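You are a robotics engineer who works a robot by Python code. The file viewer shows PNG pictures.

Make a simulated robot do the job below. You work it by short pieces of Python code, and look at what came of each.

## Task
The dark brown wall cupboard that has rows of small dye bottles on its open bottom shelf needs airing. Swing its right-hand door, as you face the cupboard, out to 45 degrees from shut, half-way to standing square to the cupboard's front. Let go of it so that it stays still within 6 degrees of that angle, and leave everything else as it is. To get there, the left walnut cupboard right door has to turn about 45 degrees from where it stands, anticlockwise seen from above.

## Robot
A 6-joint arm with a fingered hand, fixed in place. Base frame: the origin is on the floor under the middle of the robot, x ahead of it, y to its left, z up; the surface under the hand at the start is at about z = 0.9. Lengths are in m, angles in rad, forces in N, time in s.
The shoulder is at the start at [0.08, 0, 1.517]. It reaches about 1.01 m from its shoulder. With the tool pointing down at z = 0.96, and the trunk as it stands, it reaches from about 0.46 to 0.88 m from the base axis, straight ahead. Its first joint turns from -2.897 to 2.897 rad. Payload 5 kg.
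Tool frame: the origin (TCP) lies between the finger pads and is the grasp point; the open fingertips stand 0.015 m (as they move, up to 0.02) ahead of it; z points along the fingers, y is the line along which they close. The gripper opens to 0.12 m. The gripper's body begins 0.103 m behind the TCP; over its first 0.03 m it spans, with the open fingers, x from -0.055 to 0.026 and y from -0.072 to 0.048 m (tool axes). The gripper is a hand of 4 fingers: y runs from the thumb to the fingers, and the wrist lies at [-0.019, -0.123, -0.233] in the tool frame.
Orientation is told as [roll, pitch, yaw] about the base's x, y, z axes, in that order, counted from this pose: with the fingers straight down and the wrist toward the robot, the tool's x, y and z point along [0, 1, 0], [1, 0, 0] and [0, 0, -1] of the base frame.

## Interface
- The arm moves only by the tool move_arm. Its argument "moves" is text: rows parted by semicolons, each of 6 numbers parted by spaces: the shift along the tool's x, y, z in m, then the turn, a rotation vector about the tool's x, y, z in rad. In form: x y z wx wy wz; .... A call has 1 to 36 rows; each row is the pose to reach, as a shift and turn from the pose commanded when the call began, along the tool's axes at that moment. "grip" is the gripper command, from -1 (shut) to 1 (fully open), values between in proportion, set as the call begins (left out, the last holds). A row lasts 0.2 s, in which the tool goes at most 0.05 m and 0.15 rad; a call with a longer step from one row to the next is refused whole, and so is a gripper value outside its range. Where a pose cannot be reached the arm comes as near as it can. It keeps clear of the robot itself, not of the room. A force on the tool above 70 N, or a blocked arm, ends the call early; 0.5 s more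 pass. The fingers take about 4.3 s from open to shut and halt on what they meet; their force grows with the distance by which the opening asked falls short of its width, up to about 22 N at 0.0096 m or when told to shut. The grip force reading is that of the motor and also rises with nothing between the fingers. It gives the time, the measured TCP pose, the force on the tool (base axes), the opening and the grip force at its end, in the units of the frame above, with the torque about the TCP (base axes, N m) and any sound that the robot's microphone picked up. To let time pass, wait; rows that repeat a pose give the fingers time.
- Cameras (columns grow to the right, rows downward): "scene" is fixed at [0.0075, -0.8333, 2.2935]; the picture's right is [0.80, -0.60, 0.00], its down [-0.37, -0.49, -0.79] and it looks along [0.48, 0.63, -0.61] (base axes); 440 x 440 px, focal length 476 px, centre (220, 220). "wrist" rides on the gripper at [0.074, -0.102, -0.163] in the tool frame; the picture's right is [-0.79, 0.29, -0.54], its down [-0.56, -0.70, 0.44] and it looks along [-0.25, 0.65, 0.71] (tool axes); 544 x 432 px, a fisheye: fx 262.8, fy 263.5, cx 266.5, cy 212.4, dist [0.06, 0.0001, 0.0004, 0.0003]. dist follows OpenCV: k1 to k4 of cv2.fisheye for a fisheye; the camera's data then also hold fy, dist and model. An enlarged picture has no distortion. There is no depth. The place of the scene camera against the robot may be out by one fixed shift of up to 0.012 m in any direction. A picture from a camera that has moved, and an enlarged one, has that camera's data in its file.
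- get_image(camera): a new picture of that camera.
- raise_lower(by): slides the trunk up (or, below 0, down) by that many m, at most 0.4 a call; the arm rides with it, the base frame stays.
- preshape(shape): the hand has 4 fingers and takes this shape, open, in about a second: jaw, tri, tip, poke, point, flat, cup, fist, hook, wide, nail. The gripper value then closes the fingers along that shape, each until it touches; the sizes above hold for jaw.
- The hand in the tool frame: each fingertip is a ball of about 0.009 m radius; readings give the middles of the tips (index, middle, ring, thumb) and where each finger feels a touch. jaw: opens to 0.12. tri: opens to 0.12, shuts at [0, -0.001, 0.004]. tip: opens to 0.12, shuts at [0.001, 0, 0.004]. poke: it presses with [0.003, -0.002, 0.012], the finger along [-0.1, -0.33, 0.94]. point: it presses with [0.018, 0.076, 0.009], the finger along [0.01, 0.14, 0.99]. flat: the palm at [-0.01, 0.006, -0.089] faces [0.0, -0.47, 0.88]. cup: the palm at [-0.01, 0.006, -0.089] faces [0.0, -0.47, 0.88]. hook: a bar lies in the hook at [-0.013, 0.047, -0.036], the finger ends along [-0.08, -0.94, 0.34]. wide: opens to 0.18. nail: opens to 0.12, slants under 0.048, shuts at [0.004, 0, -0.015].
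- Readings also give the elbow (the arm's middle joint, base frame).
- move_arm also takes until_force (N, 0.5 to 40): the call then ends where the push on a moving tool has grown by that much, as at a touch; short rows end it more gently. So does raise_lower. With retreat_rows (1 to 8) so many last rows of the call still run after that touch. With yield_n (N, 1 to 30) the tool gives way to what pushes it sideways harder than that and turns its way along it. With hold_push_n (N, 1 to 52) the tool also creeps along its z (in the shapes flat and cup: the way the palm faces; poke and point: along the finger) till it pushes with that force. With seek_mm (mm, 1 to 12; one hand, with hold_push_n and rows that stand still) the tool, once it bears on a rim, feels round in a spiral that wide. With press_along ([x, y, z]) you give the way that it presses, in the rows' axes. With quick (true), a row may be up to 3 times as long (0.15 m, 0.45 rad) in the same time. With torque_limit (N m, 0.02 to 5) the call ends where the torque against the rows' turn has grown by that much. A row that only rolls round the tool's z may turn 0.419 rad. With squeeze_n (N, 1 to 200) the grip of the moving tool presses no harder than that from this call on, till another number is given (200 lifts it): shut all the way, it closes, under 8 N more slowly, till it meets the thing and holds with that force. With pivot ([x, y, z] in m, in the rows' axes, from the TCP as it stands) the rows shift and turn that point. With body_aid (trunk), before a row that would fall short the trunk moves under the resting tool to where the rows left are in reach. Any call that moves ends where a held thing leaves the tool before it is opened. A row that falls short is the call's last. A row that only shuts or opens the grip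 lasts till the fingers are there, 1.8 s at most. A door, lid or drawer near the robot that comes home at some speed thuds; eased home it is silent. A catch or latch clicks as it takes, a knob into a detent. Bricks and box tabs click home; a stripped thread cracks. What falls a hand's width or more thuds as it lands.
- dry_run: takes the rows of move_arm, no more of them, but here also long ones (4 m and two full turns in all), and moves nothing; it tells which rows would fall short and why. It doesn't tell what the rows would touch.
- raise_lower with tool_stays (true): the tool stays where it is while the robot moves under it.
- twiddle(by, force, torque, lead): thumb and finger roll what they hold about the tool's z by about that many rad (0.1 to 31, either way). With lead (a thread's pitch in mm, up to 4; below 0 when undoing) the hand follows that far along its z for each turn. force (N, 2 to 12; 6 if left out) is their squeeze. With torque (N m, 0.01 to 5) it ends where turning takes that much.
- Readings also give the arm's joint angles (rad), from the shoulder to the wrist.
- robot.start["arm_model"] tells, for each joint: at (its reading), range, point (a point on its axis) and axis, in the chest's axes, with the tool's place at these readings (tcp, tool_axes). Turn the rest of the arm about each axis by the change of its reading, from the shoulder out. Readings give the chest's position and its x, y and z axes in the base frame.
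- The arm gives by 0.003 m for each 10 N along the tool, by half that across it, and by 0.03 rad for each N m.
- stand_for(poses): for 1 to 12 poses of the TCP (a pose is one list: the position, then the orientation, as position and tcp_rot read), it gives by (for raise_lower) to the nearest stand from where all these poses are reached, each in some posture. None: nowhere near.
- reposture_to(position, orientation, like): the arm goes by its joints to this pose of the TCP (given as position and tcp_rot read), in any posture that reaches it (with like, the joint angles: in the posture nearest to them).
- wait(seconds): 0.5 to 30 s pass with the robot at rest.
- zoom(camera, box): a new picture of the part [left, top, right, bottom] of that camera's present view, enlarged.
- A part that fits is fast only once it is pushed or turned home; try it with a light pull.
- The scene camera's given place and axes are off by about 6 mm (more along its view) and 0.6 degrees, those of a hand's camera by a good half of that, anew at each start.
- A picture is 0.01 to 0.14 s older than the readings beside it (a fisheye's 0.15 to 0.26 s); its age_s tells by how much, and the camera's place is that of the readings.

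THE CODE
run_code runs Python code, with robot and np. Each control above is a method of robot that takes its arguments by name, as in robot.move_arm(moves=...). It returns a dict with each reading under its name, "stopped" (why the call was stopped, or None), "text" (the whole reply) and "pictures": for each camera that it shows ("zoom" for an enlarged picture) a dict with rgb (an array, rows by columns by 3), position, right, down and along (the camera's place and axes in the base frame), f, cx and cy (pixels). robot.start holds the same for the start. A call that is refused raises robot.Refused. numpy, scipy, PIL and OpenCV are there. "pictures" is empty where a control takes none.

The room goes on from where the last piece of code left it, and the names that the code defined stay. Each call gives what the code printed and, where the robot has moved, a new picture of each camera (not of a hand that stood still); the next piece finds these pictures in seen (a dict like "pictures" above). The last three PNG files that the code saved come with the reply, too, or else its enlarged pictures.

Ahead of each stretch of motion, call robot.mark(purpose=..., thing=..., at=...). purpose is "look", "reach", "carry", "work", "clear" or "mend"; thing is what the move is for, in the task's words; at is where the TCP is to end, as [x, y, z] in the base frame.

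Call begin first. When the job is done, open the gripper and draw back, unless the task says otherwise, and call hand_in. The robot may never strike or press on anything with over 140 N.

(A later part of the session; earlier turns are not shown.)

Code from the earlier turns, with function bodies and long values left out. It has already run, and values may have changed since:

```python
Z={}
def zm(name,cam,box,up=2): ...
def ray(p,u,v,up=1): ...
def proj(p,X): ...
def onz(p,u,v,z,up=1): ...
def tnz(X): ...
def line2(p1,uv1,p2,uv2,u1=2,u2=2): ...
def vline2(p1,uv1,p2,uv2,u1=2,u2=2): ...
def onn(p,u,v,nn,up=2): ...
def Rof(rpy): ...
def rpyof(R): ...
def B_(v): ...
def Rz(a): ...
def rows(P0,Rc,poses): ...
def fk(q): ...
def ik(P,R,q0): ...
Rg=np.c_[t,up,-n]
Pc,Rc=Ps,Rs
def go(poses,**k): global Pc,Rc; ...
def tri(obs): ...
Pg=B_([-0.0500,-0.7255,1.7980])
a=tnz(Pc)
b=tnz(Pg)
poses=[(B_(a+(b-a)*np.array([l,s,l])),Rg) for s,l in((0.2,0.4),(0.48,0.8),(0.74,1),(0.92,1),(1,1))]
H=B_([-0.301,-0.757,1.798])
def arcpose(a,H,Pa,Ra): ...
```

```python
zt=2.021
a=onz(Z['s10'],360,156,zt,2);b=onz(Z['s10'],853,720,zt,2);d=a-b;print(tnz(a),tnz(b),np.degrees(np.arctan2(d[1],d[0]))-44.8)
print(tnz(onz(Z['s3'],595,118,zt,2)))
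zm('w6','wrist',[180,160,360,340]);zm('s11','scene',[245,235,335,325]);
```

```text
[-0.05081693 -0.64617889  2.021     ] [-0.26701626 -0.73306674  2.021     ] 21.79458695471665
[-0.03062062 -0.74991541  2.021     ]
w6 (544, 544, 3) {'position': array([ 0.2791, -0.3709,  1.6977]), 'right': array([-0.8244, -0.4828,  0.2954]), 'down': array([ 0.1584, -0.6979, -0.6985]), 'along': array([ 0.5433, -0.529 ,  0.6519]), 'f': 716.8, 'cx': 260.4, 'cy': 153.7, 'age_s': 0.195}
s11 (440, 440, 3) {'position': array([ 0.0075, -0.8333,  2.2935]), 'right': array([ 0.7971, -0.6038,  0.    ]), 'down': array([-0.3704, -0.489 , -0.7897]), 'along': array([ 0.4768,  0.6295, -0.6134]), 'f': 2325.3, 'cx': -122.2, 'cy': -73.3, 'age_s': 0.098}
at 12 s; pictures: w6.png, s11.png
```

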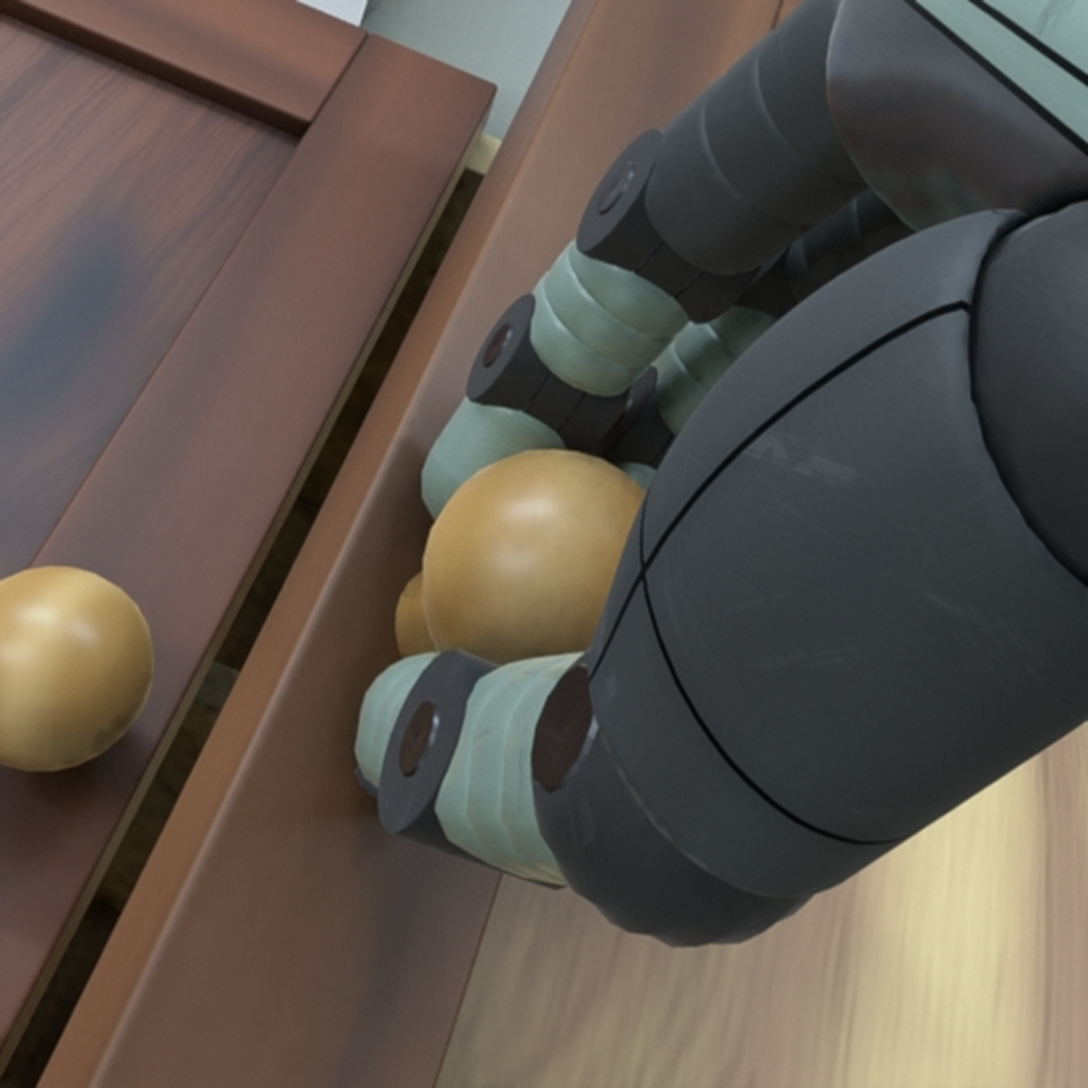

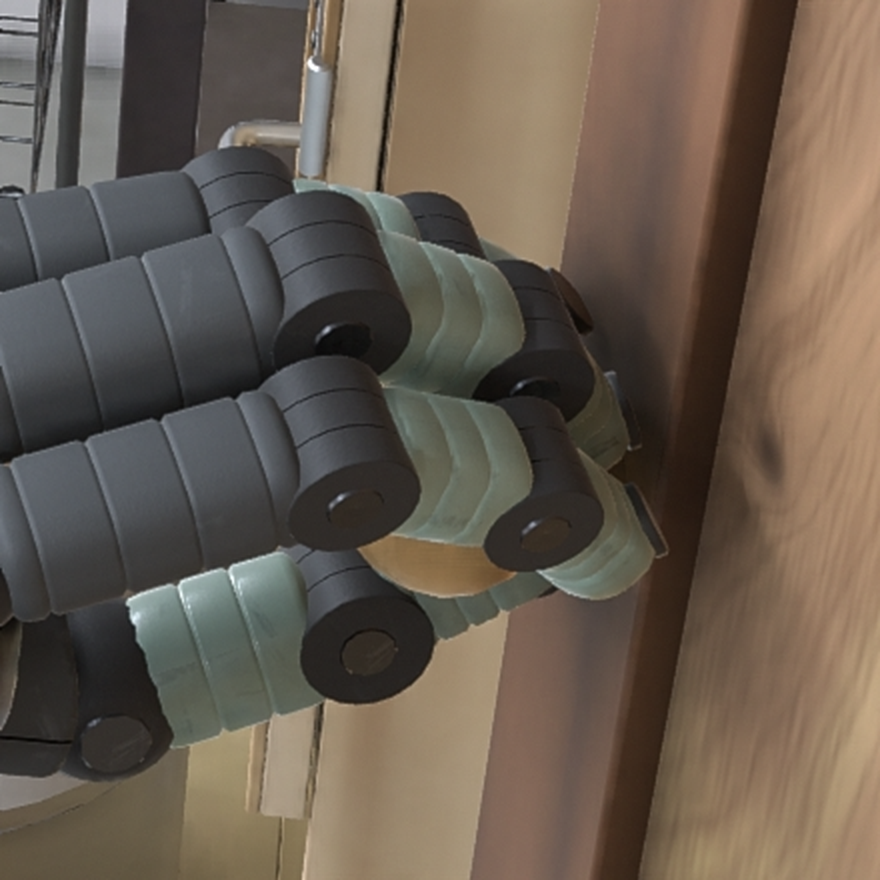

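```python
H2=B_([-0.304,-0.751,1.798])
rad=(Pc-H2)/np.linalg.norm(Pc-H2)
poses=[]
for u in np.arange(1,11)/10:
    s=0.4*u+0.6*(3*u*u-2*u**3);poses.append(arcpose(23*s,H2,Pc+rad*0.0015*min(1,3*u),Rc))
r5=go(poses)
zm('s12','scene',[210,140,440,370]);zm('w7','wrist',[180,160,360,340]);
```

```text
t: 14.6
position: [0.2957, -0.4921, 1.799]
tcp_rot: [0.53, -1.567, -0.57]
ft_force: [0.2, 1.9, 0.2]
moment: [0.03, -0.04, 0.04]
finger_gap: 0.0236
gripper_force: 15.6
shape: jaw
fingertips: [[0.007, 0.0162, 0.0041], [-0.0139, 0.0172, 0.0041], [-0.0347, 0.0138, -0.0011], [0.0018, -0.0221, 0.0026]]
touch: [[0.007, 0.0129, 0.005], [-0.0103, 0.0113, 0.0007], -, [0.001, -0.0191, 0.0014]]
joint angles: [1.606, 1.079, 0.0, 1.801, 1.758, -0.951, -0.321]
elbow: [0.0689, -0.3791, 1.3602]
joints allow a turn about the tool's z of: [2.094, -1.92]
trunk travel left (down, up): [-0.796, 0.044]
chest position: [-0.0008, -0.0008, 1.5184]
chest axes: [[1.0, 0.0, 0.0], [0.0, 1.0, 0.0], [0.0, 0.0, 1.0]]
tnz [-0.136  -0.5578  1.799 ] cmd [-0.1358 -0.56    1.798 ]
s12 (440, 440, 3) {'position': array([ 0.0075, -0.8333,  2.2935]), 'right': array([ 0.7971, -0.6038,  0.    ]), 'down': array([-0.3704, -0.489 , -0.7897]), 'along': array([ 0.4768,  0.6295, -0.6134]), 'f': 909.9, 'cx': 19.1, 'cy': 153.0, 'age_s': 0.11}
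w7 (544, 544, 3) {'position': array([ 0.1356, -0.4112,  1.6995]), 'right': array([-0.5724, -0.7674,  0.2888]), 'down': array([ 0.4177, -0.576 , -0.7027]), 'along': array([ 0.7056, -0.2816,  0.6502]), 'f': 716.8, 'cx': 260.4, 'cy': 153.7, 'age_s': 0.175}
at 15 s; pictures: scene, wrist, s12.png, w7.png
```

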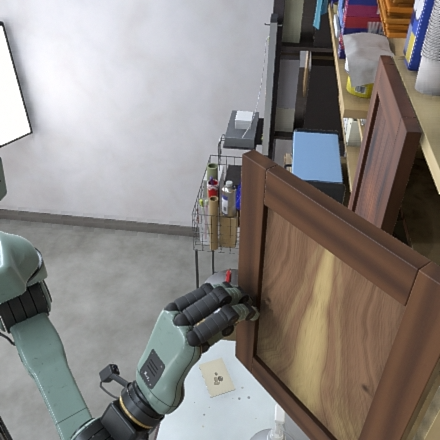

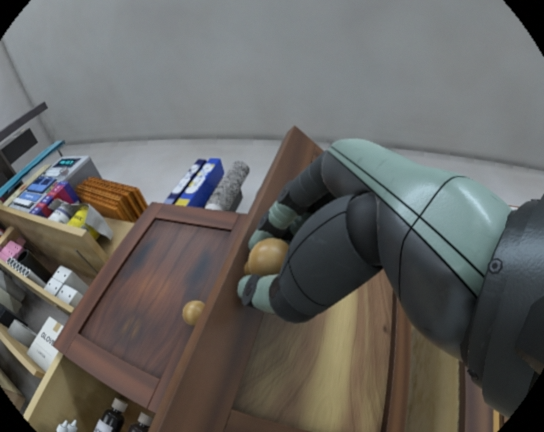

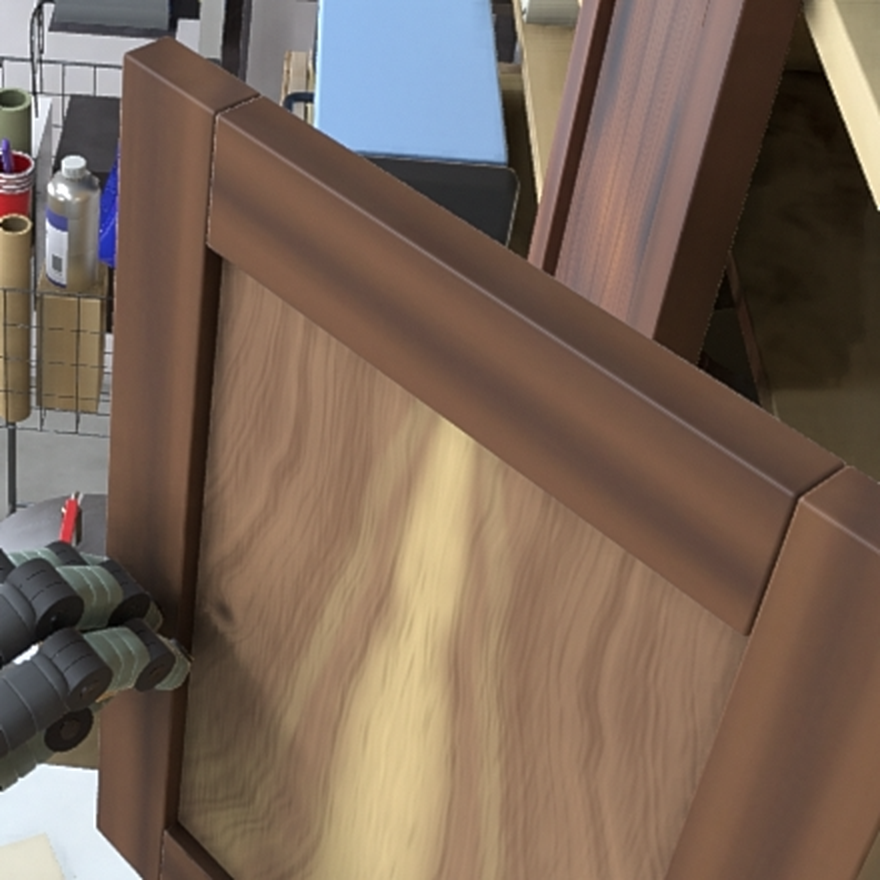

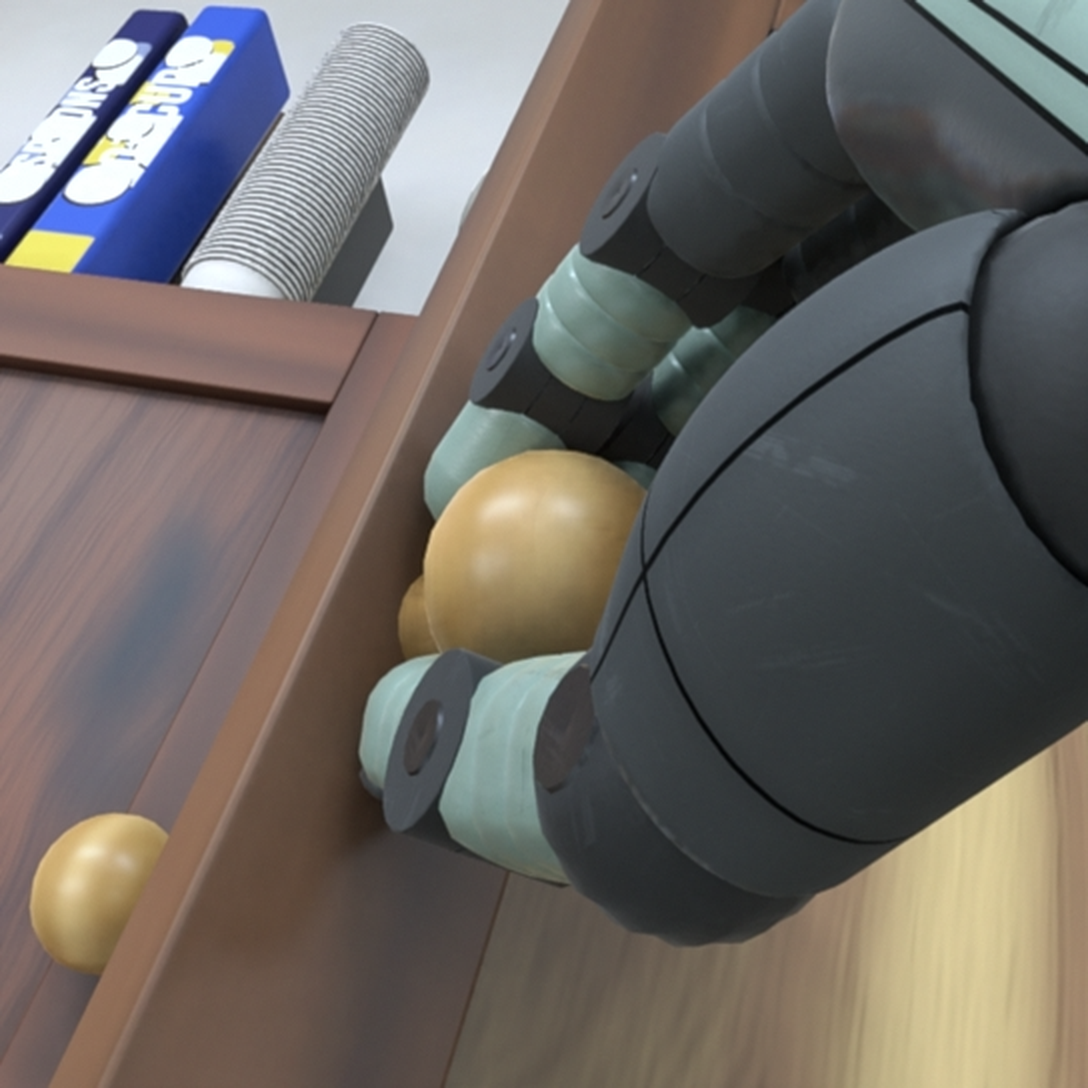

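```python
def ang(p,u1,u2):
    a=onz(p,*u1,zt,2);b=onz(p,*u2,zt,2);d=a-b;e=tnz(a)-np.array([-0.304,-0.750,0])
    return np.degrees(np.arctan2(d[1],d[0]))-44.8,np.degrees(np.arctan2(e[1],e[0]))
A45=ang(Z['s12'],(125,56),(799,497));print(A45)
if abs(A45[0]-45)<2:
    Pend=Pc-0.10*Rc[:,2]
    robot.mark(purpose='clear',thing="the cupboard's right-hand door",at=[float(x) for x in Pend])
    r6=go([(Pc,Rc)],grip=0.1)
    zm('s13','scene',[210,140,440,370]);zm('w8','wrist',[180,160,360,340]);
```

```text
(np.float64(44.33851550107401), np.float64(45.018610942533314))
t: 16.9
position: [0.2984, -0.4926, 1.7999]
tcp_rot: [0.542, -1.567, -0.585]
ft_force: [-0.9, 0.0, -0.3]
mean force: [-0.04, 0.53, -1.34]
moment: [-0.05, -0.01, 0.04]
finger_gap: 0.0654
gripper_force: 0.1
shape: jaw
fingertips: [[0.0068, 0.041, 0.0048], [-0.0134, 0.042, 0.0048], [-0.0346, 0.0426, -0.0003], [0.0, -0.0426, 0.0036]]
joint angles: [1.602, 1.08, 0.0, 1.801, 1.751, -0.949, -0.321]
elbow: [0.0667, -0.3761, 1.3587]
joints allow a turn about the tool's z of: [2.094, -1.92]
trunk travel left (down, up): [-0.796, 0.044]
chest position: [-0.0009, -0.001, 1.5184]
chest axes: [[1.0, 0.0, 0.0001], [0.0, 1.0, 0.0002], [-0.0001, -0.0002, 1.0]]
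tnz [-0.1344 -0.56    1.7999] cmd [-0.1358 -0.56    1.798 ]
s13 (440, 440, 3) {'position': array([ 0.0075, -0.8333,  2.2935]), 'right': array([ 0.7971, -0.6038,  0.    ]), 'down': array([-0.3704, -0.489 , -0.7897]), 'along': array([ 0.4768,  0.6295, -0.6134]), 'f': 909.9, 'cx': 19.1, 'cy': 153.0, 'age_s': 0.116}
w8 (544, 544, 3) {'position': array([ 0.1382, -0.4117,  1.6984]), 'right': array([-0.5737, -0.7665,  0.2887]), 'down': array([ 0.4172, -0.5768, -0.7023]), 'along': array([ 0.7048, -0.2825,  0.6507]), 'f': 716.8, 'cx': 260.4, 'cy': 153.7, 'age_s': 0.18}
at 17 s; pictures: scene, wrist, s13.png, w8.png
```

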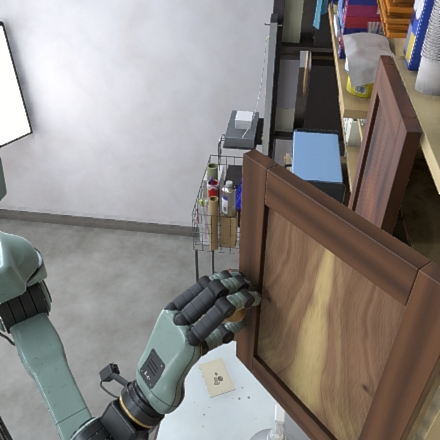

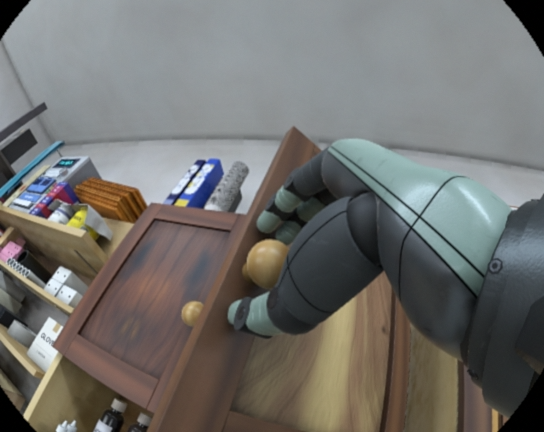

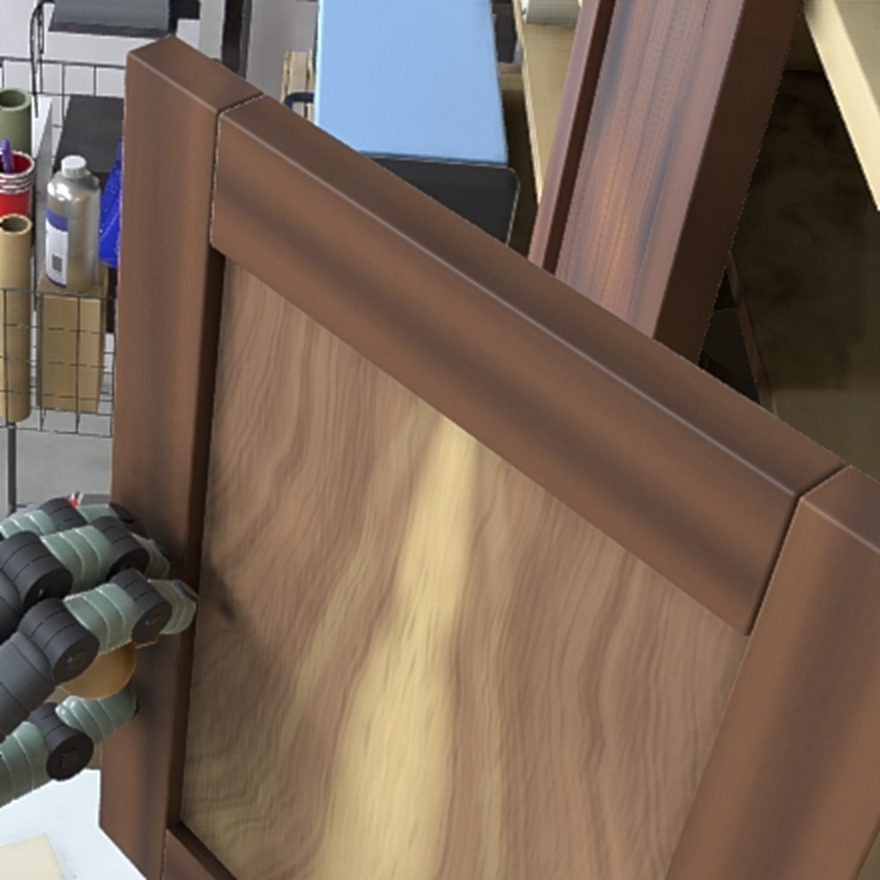

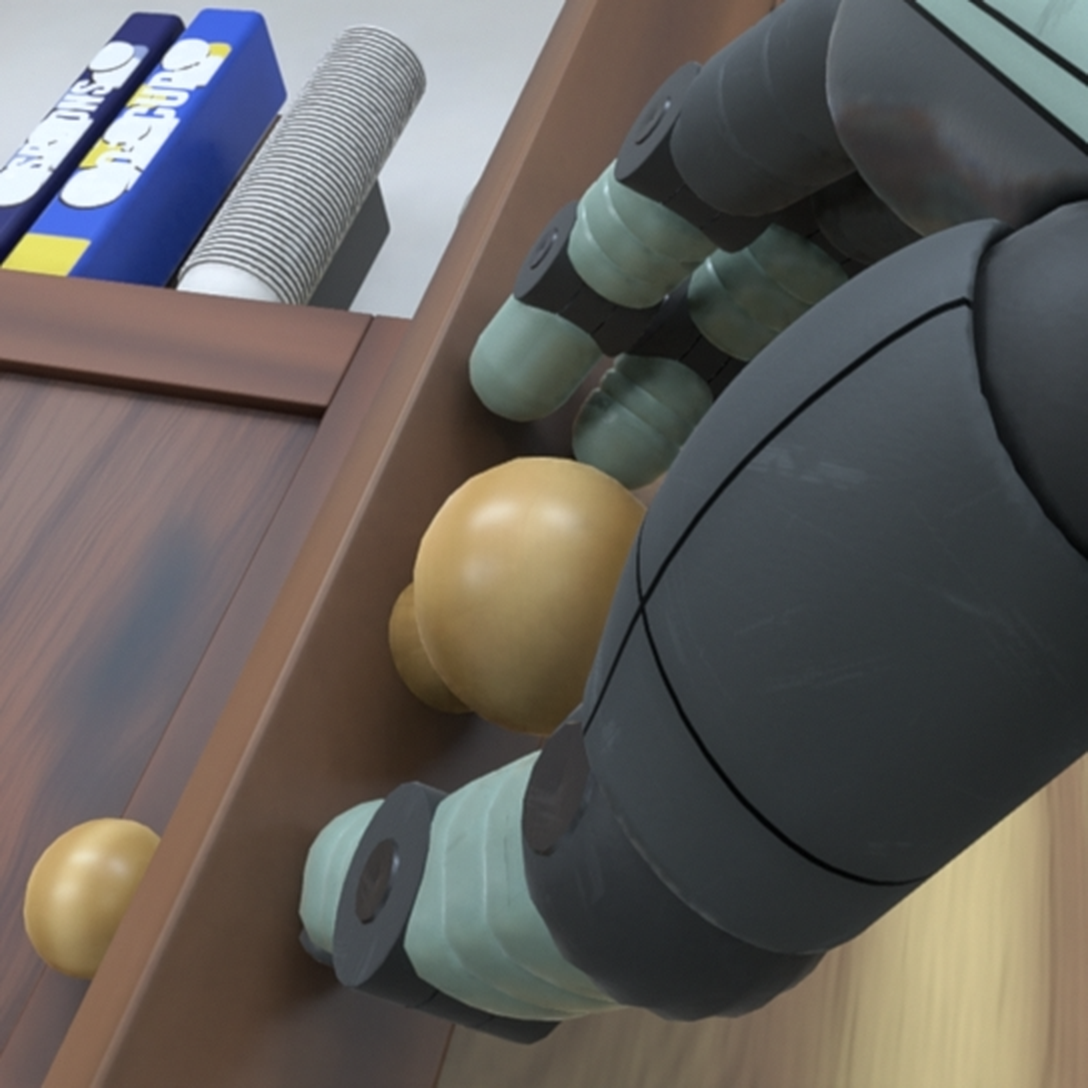

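```python
poses=[(Pc-d*Rc[:,2],Rc) for d in(0.012,0.035,0.065,0.09,0.105,0.11)]
d=robot.dry_run(moves=rows(Pc,Rc,poses))['text'];print(d)
if 'every row' in d:
    robot.mark(purpose='clear',thing="the cupboard's right-hand door",at=[float(x) for x in poses[-1][0]])
    r7=go(poses,grip=1)
    zm('s14','scene',[210,140,440,370]);
```

```text
every row is in reach
fingertips at the last pose, as now bent (base frame): [[0.193, -0.482, 1.841], [0.192, -0.503, 1.842], [0.186, -0.523, 1.843], [0.192, -0.489, 1.757]]
t: 18.4
position: [0.1874, -0.4895, 1.7991]
tcp_rot: [0.546, -1.567, -0.588]
ft_force: [0.1, -0.9, 0.1]
moment: [0.03, 0.01, -0.01]
finger_gap: 0.1141
gripper_force: 0.1
shape: jaw
fingertips: [[0.008, 0.0691, 0.0045], [-0.0148, 0.0688, 0.0043], [-0.0365, 0.0684, 0.0012], [0.0003, -0.0689, 0.0022]]
joint angles: [1.82, 1.089, 0.0, 1.758, 1.969, -1.016, -0.339]
elbow: [-0.0113, -0.3648, 1.362]
joints allow a turn about the tool's z of: [2.269, -1.571]
trunk travel left (down, up): [-0.796, 0.044]
chest position: [-0.0009, -0.001, 1.5184]
chest axes: [[1.0, 0.0001, 0.0001], [-0.0001, 1.0, 0.0002], [-0.0001, -0.0002, 1.0]]
tnz [-0.2111 -0.4798  1.7991] cmd [-0.2108 -0.4796  1.798 ]
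s14 (440, 440, 3) {'position': array([ 0.0075, -0.8333,  2.2935]), 'right': array([ 0.7971, -0.6038,  0.    ]), 'down': array([-0.3704, -0.489 , -0.7897]), 'along': array([ 0.4768,  0.6295, -0.6134]), 'f': 909.9, 'cx': 19.1, 'cy': 153.0, 'age_s': 0.096}
at 18 s; pictures: scene, wrist, s14.png
```

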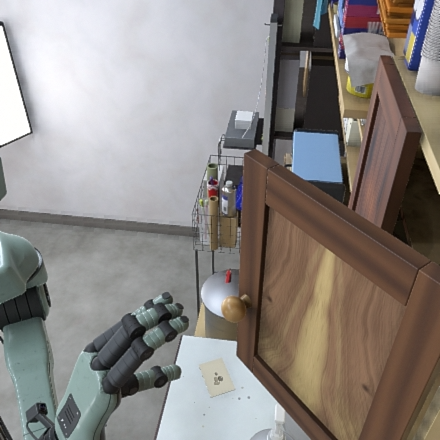

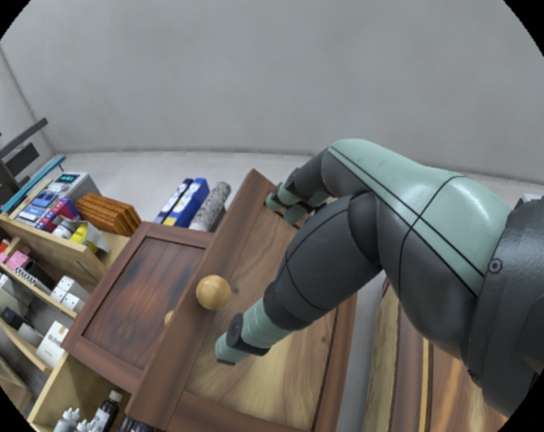

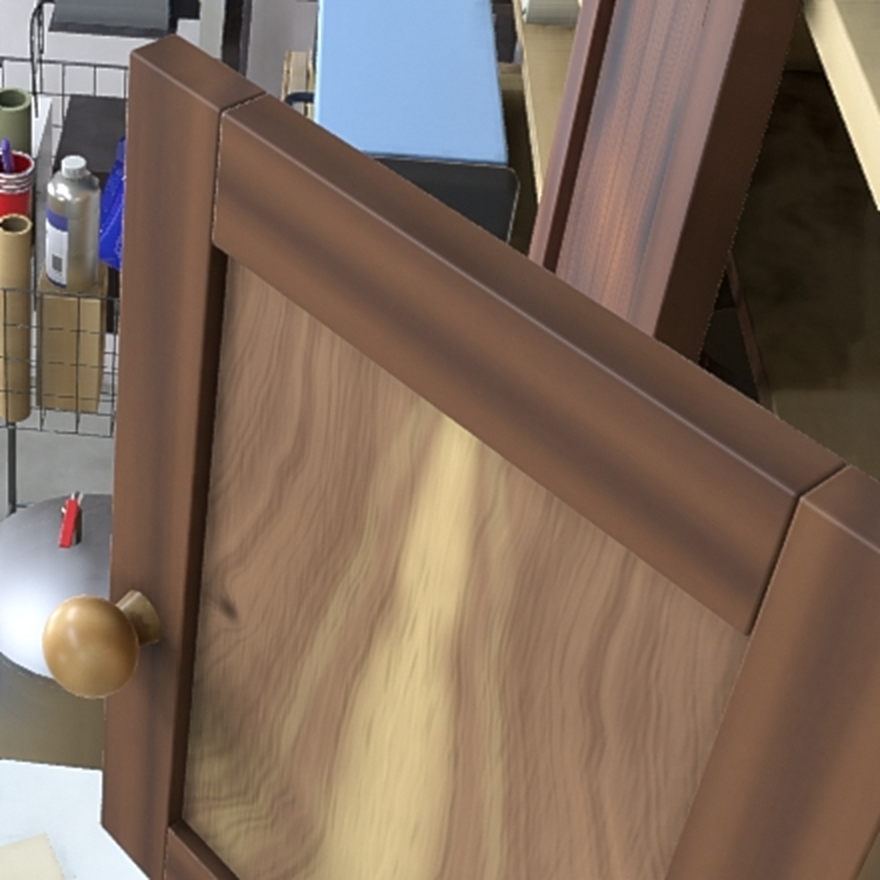

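```python
print(ang(Z['s14'],(131,52),(800,497)))
robot.wait(seconds=2)
zm('s15','scene',[210,140,440,370]);
a=Z['s14']['rgb'][10:70,55:140].astype(np.float32).mean(2);b=Z['s15']['rgb'][10:70,55:140].astype(np.float32).mean(2)
print(np.abs(a-b).mean(),np.abs(a-Z['s13']['rgb'][10:70,55:140].astype(np.float32).mean(2)).mean())
```

```text
(np.float64(43.66923621327015), np.float64(44.411236783697184))
s15 (440, 440, 3) {'position': array([ 0.0075, -0.8333,  2.2935]), 'right': array([ 0.7971, -0.6038,  0.    ]), 'down': array([-0.3704, -0.489 , -0.7897]), 'along': array([ 0.4768,  0.6295, -0.6134]), 'f': 909.9, 'cx': 19.1, 'cy': 153.0, 'age_s': 0.108}
0.7564705 4.5329413
at 22 s; pictures: scene, wrist, s15.png
```

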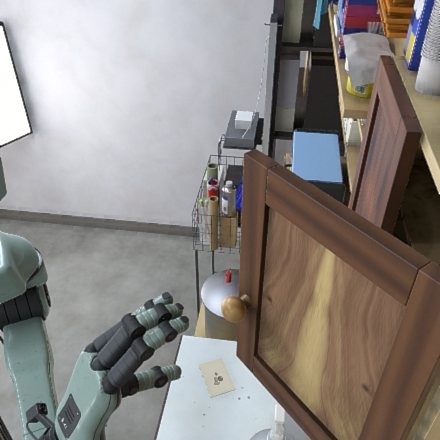

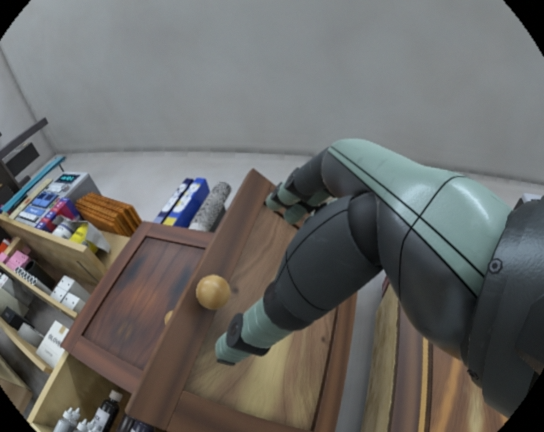

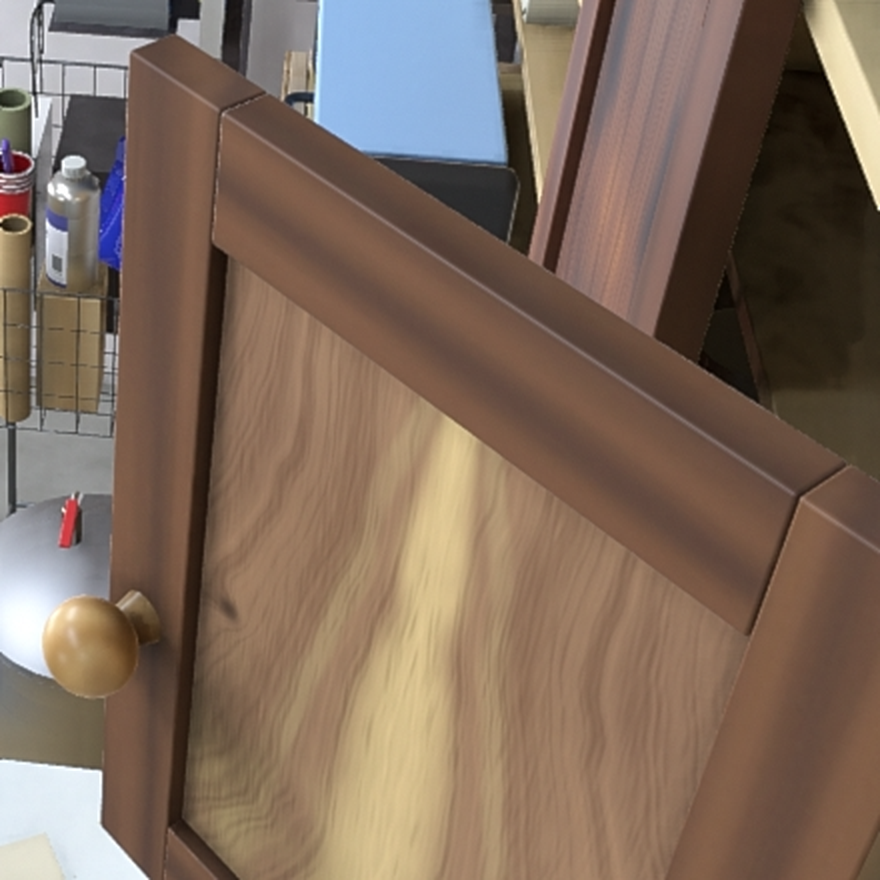

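Request:
hand_in()

```text
Handed in.
```

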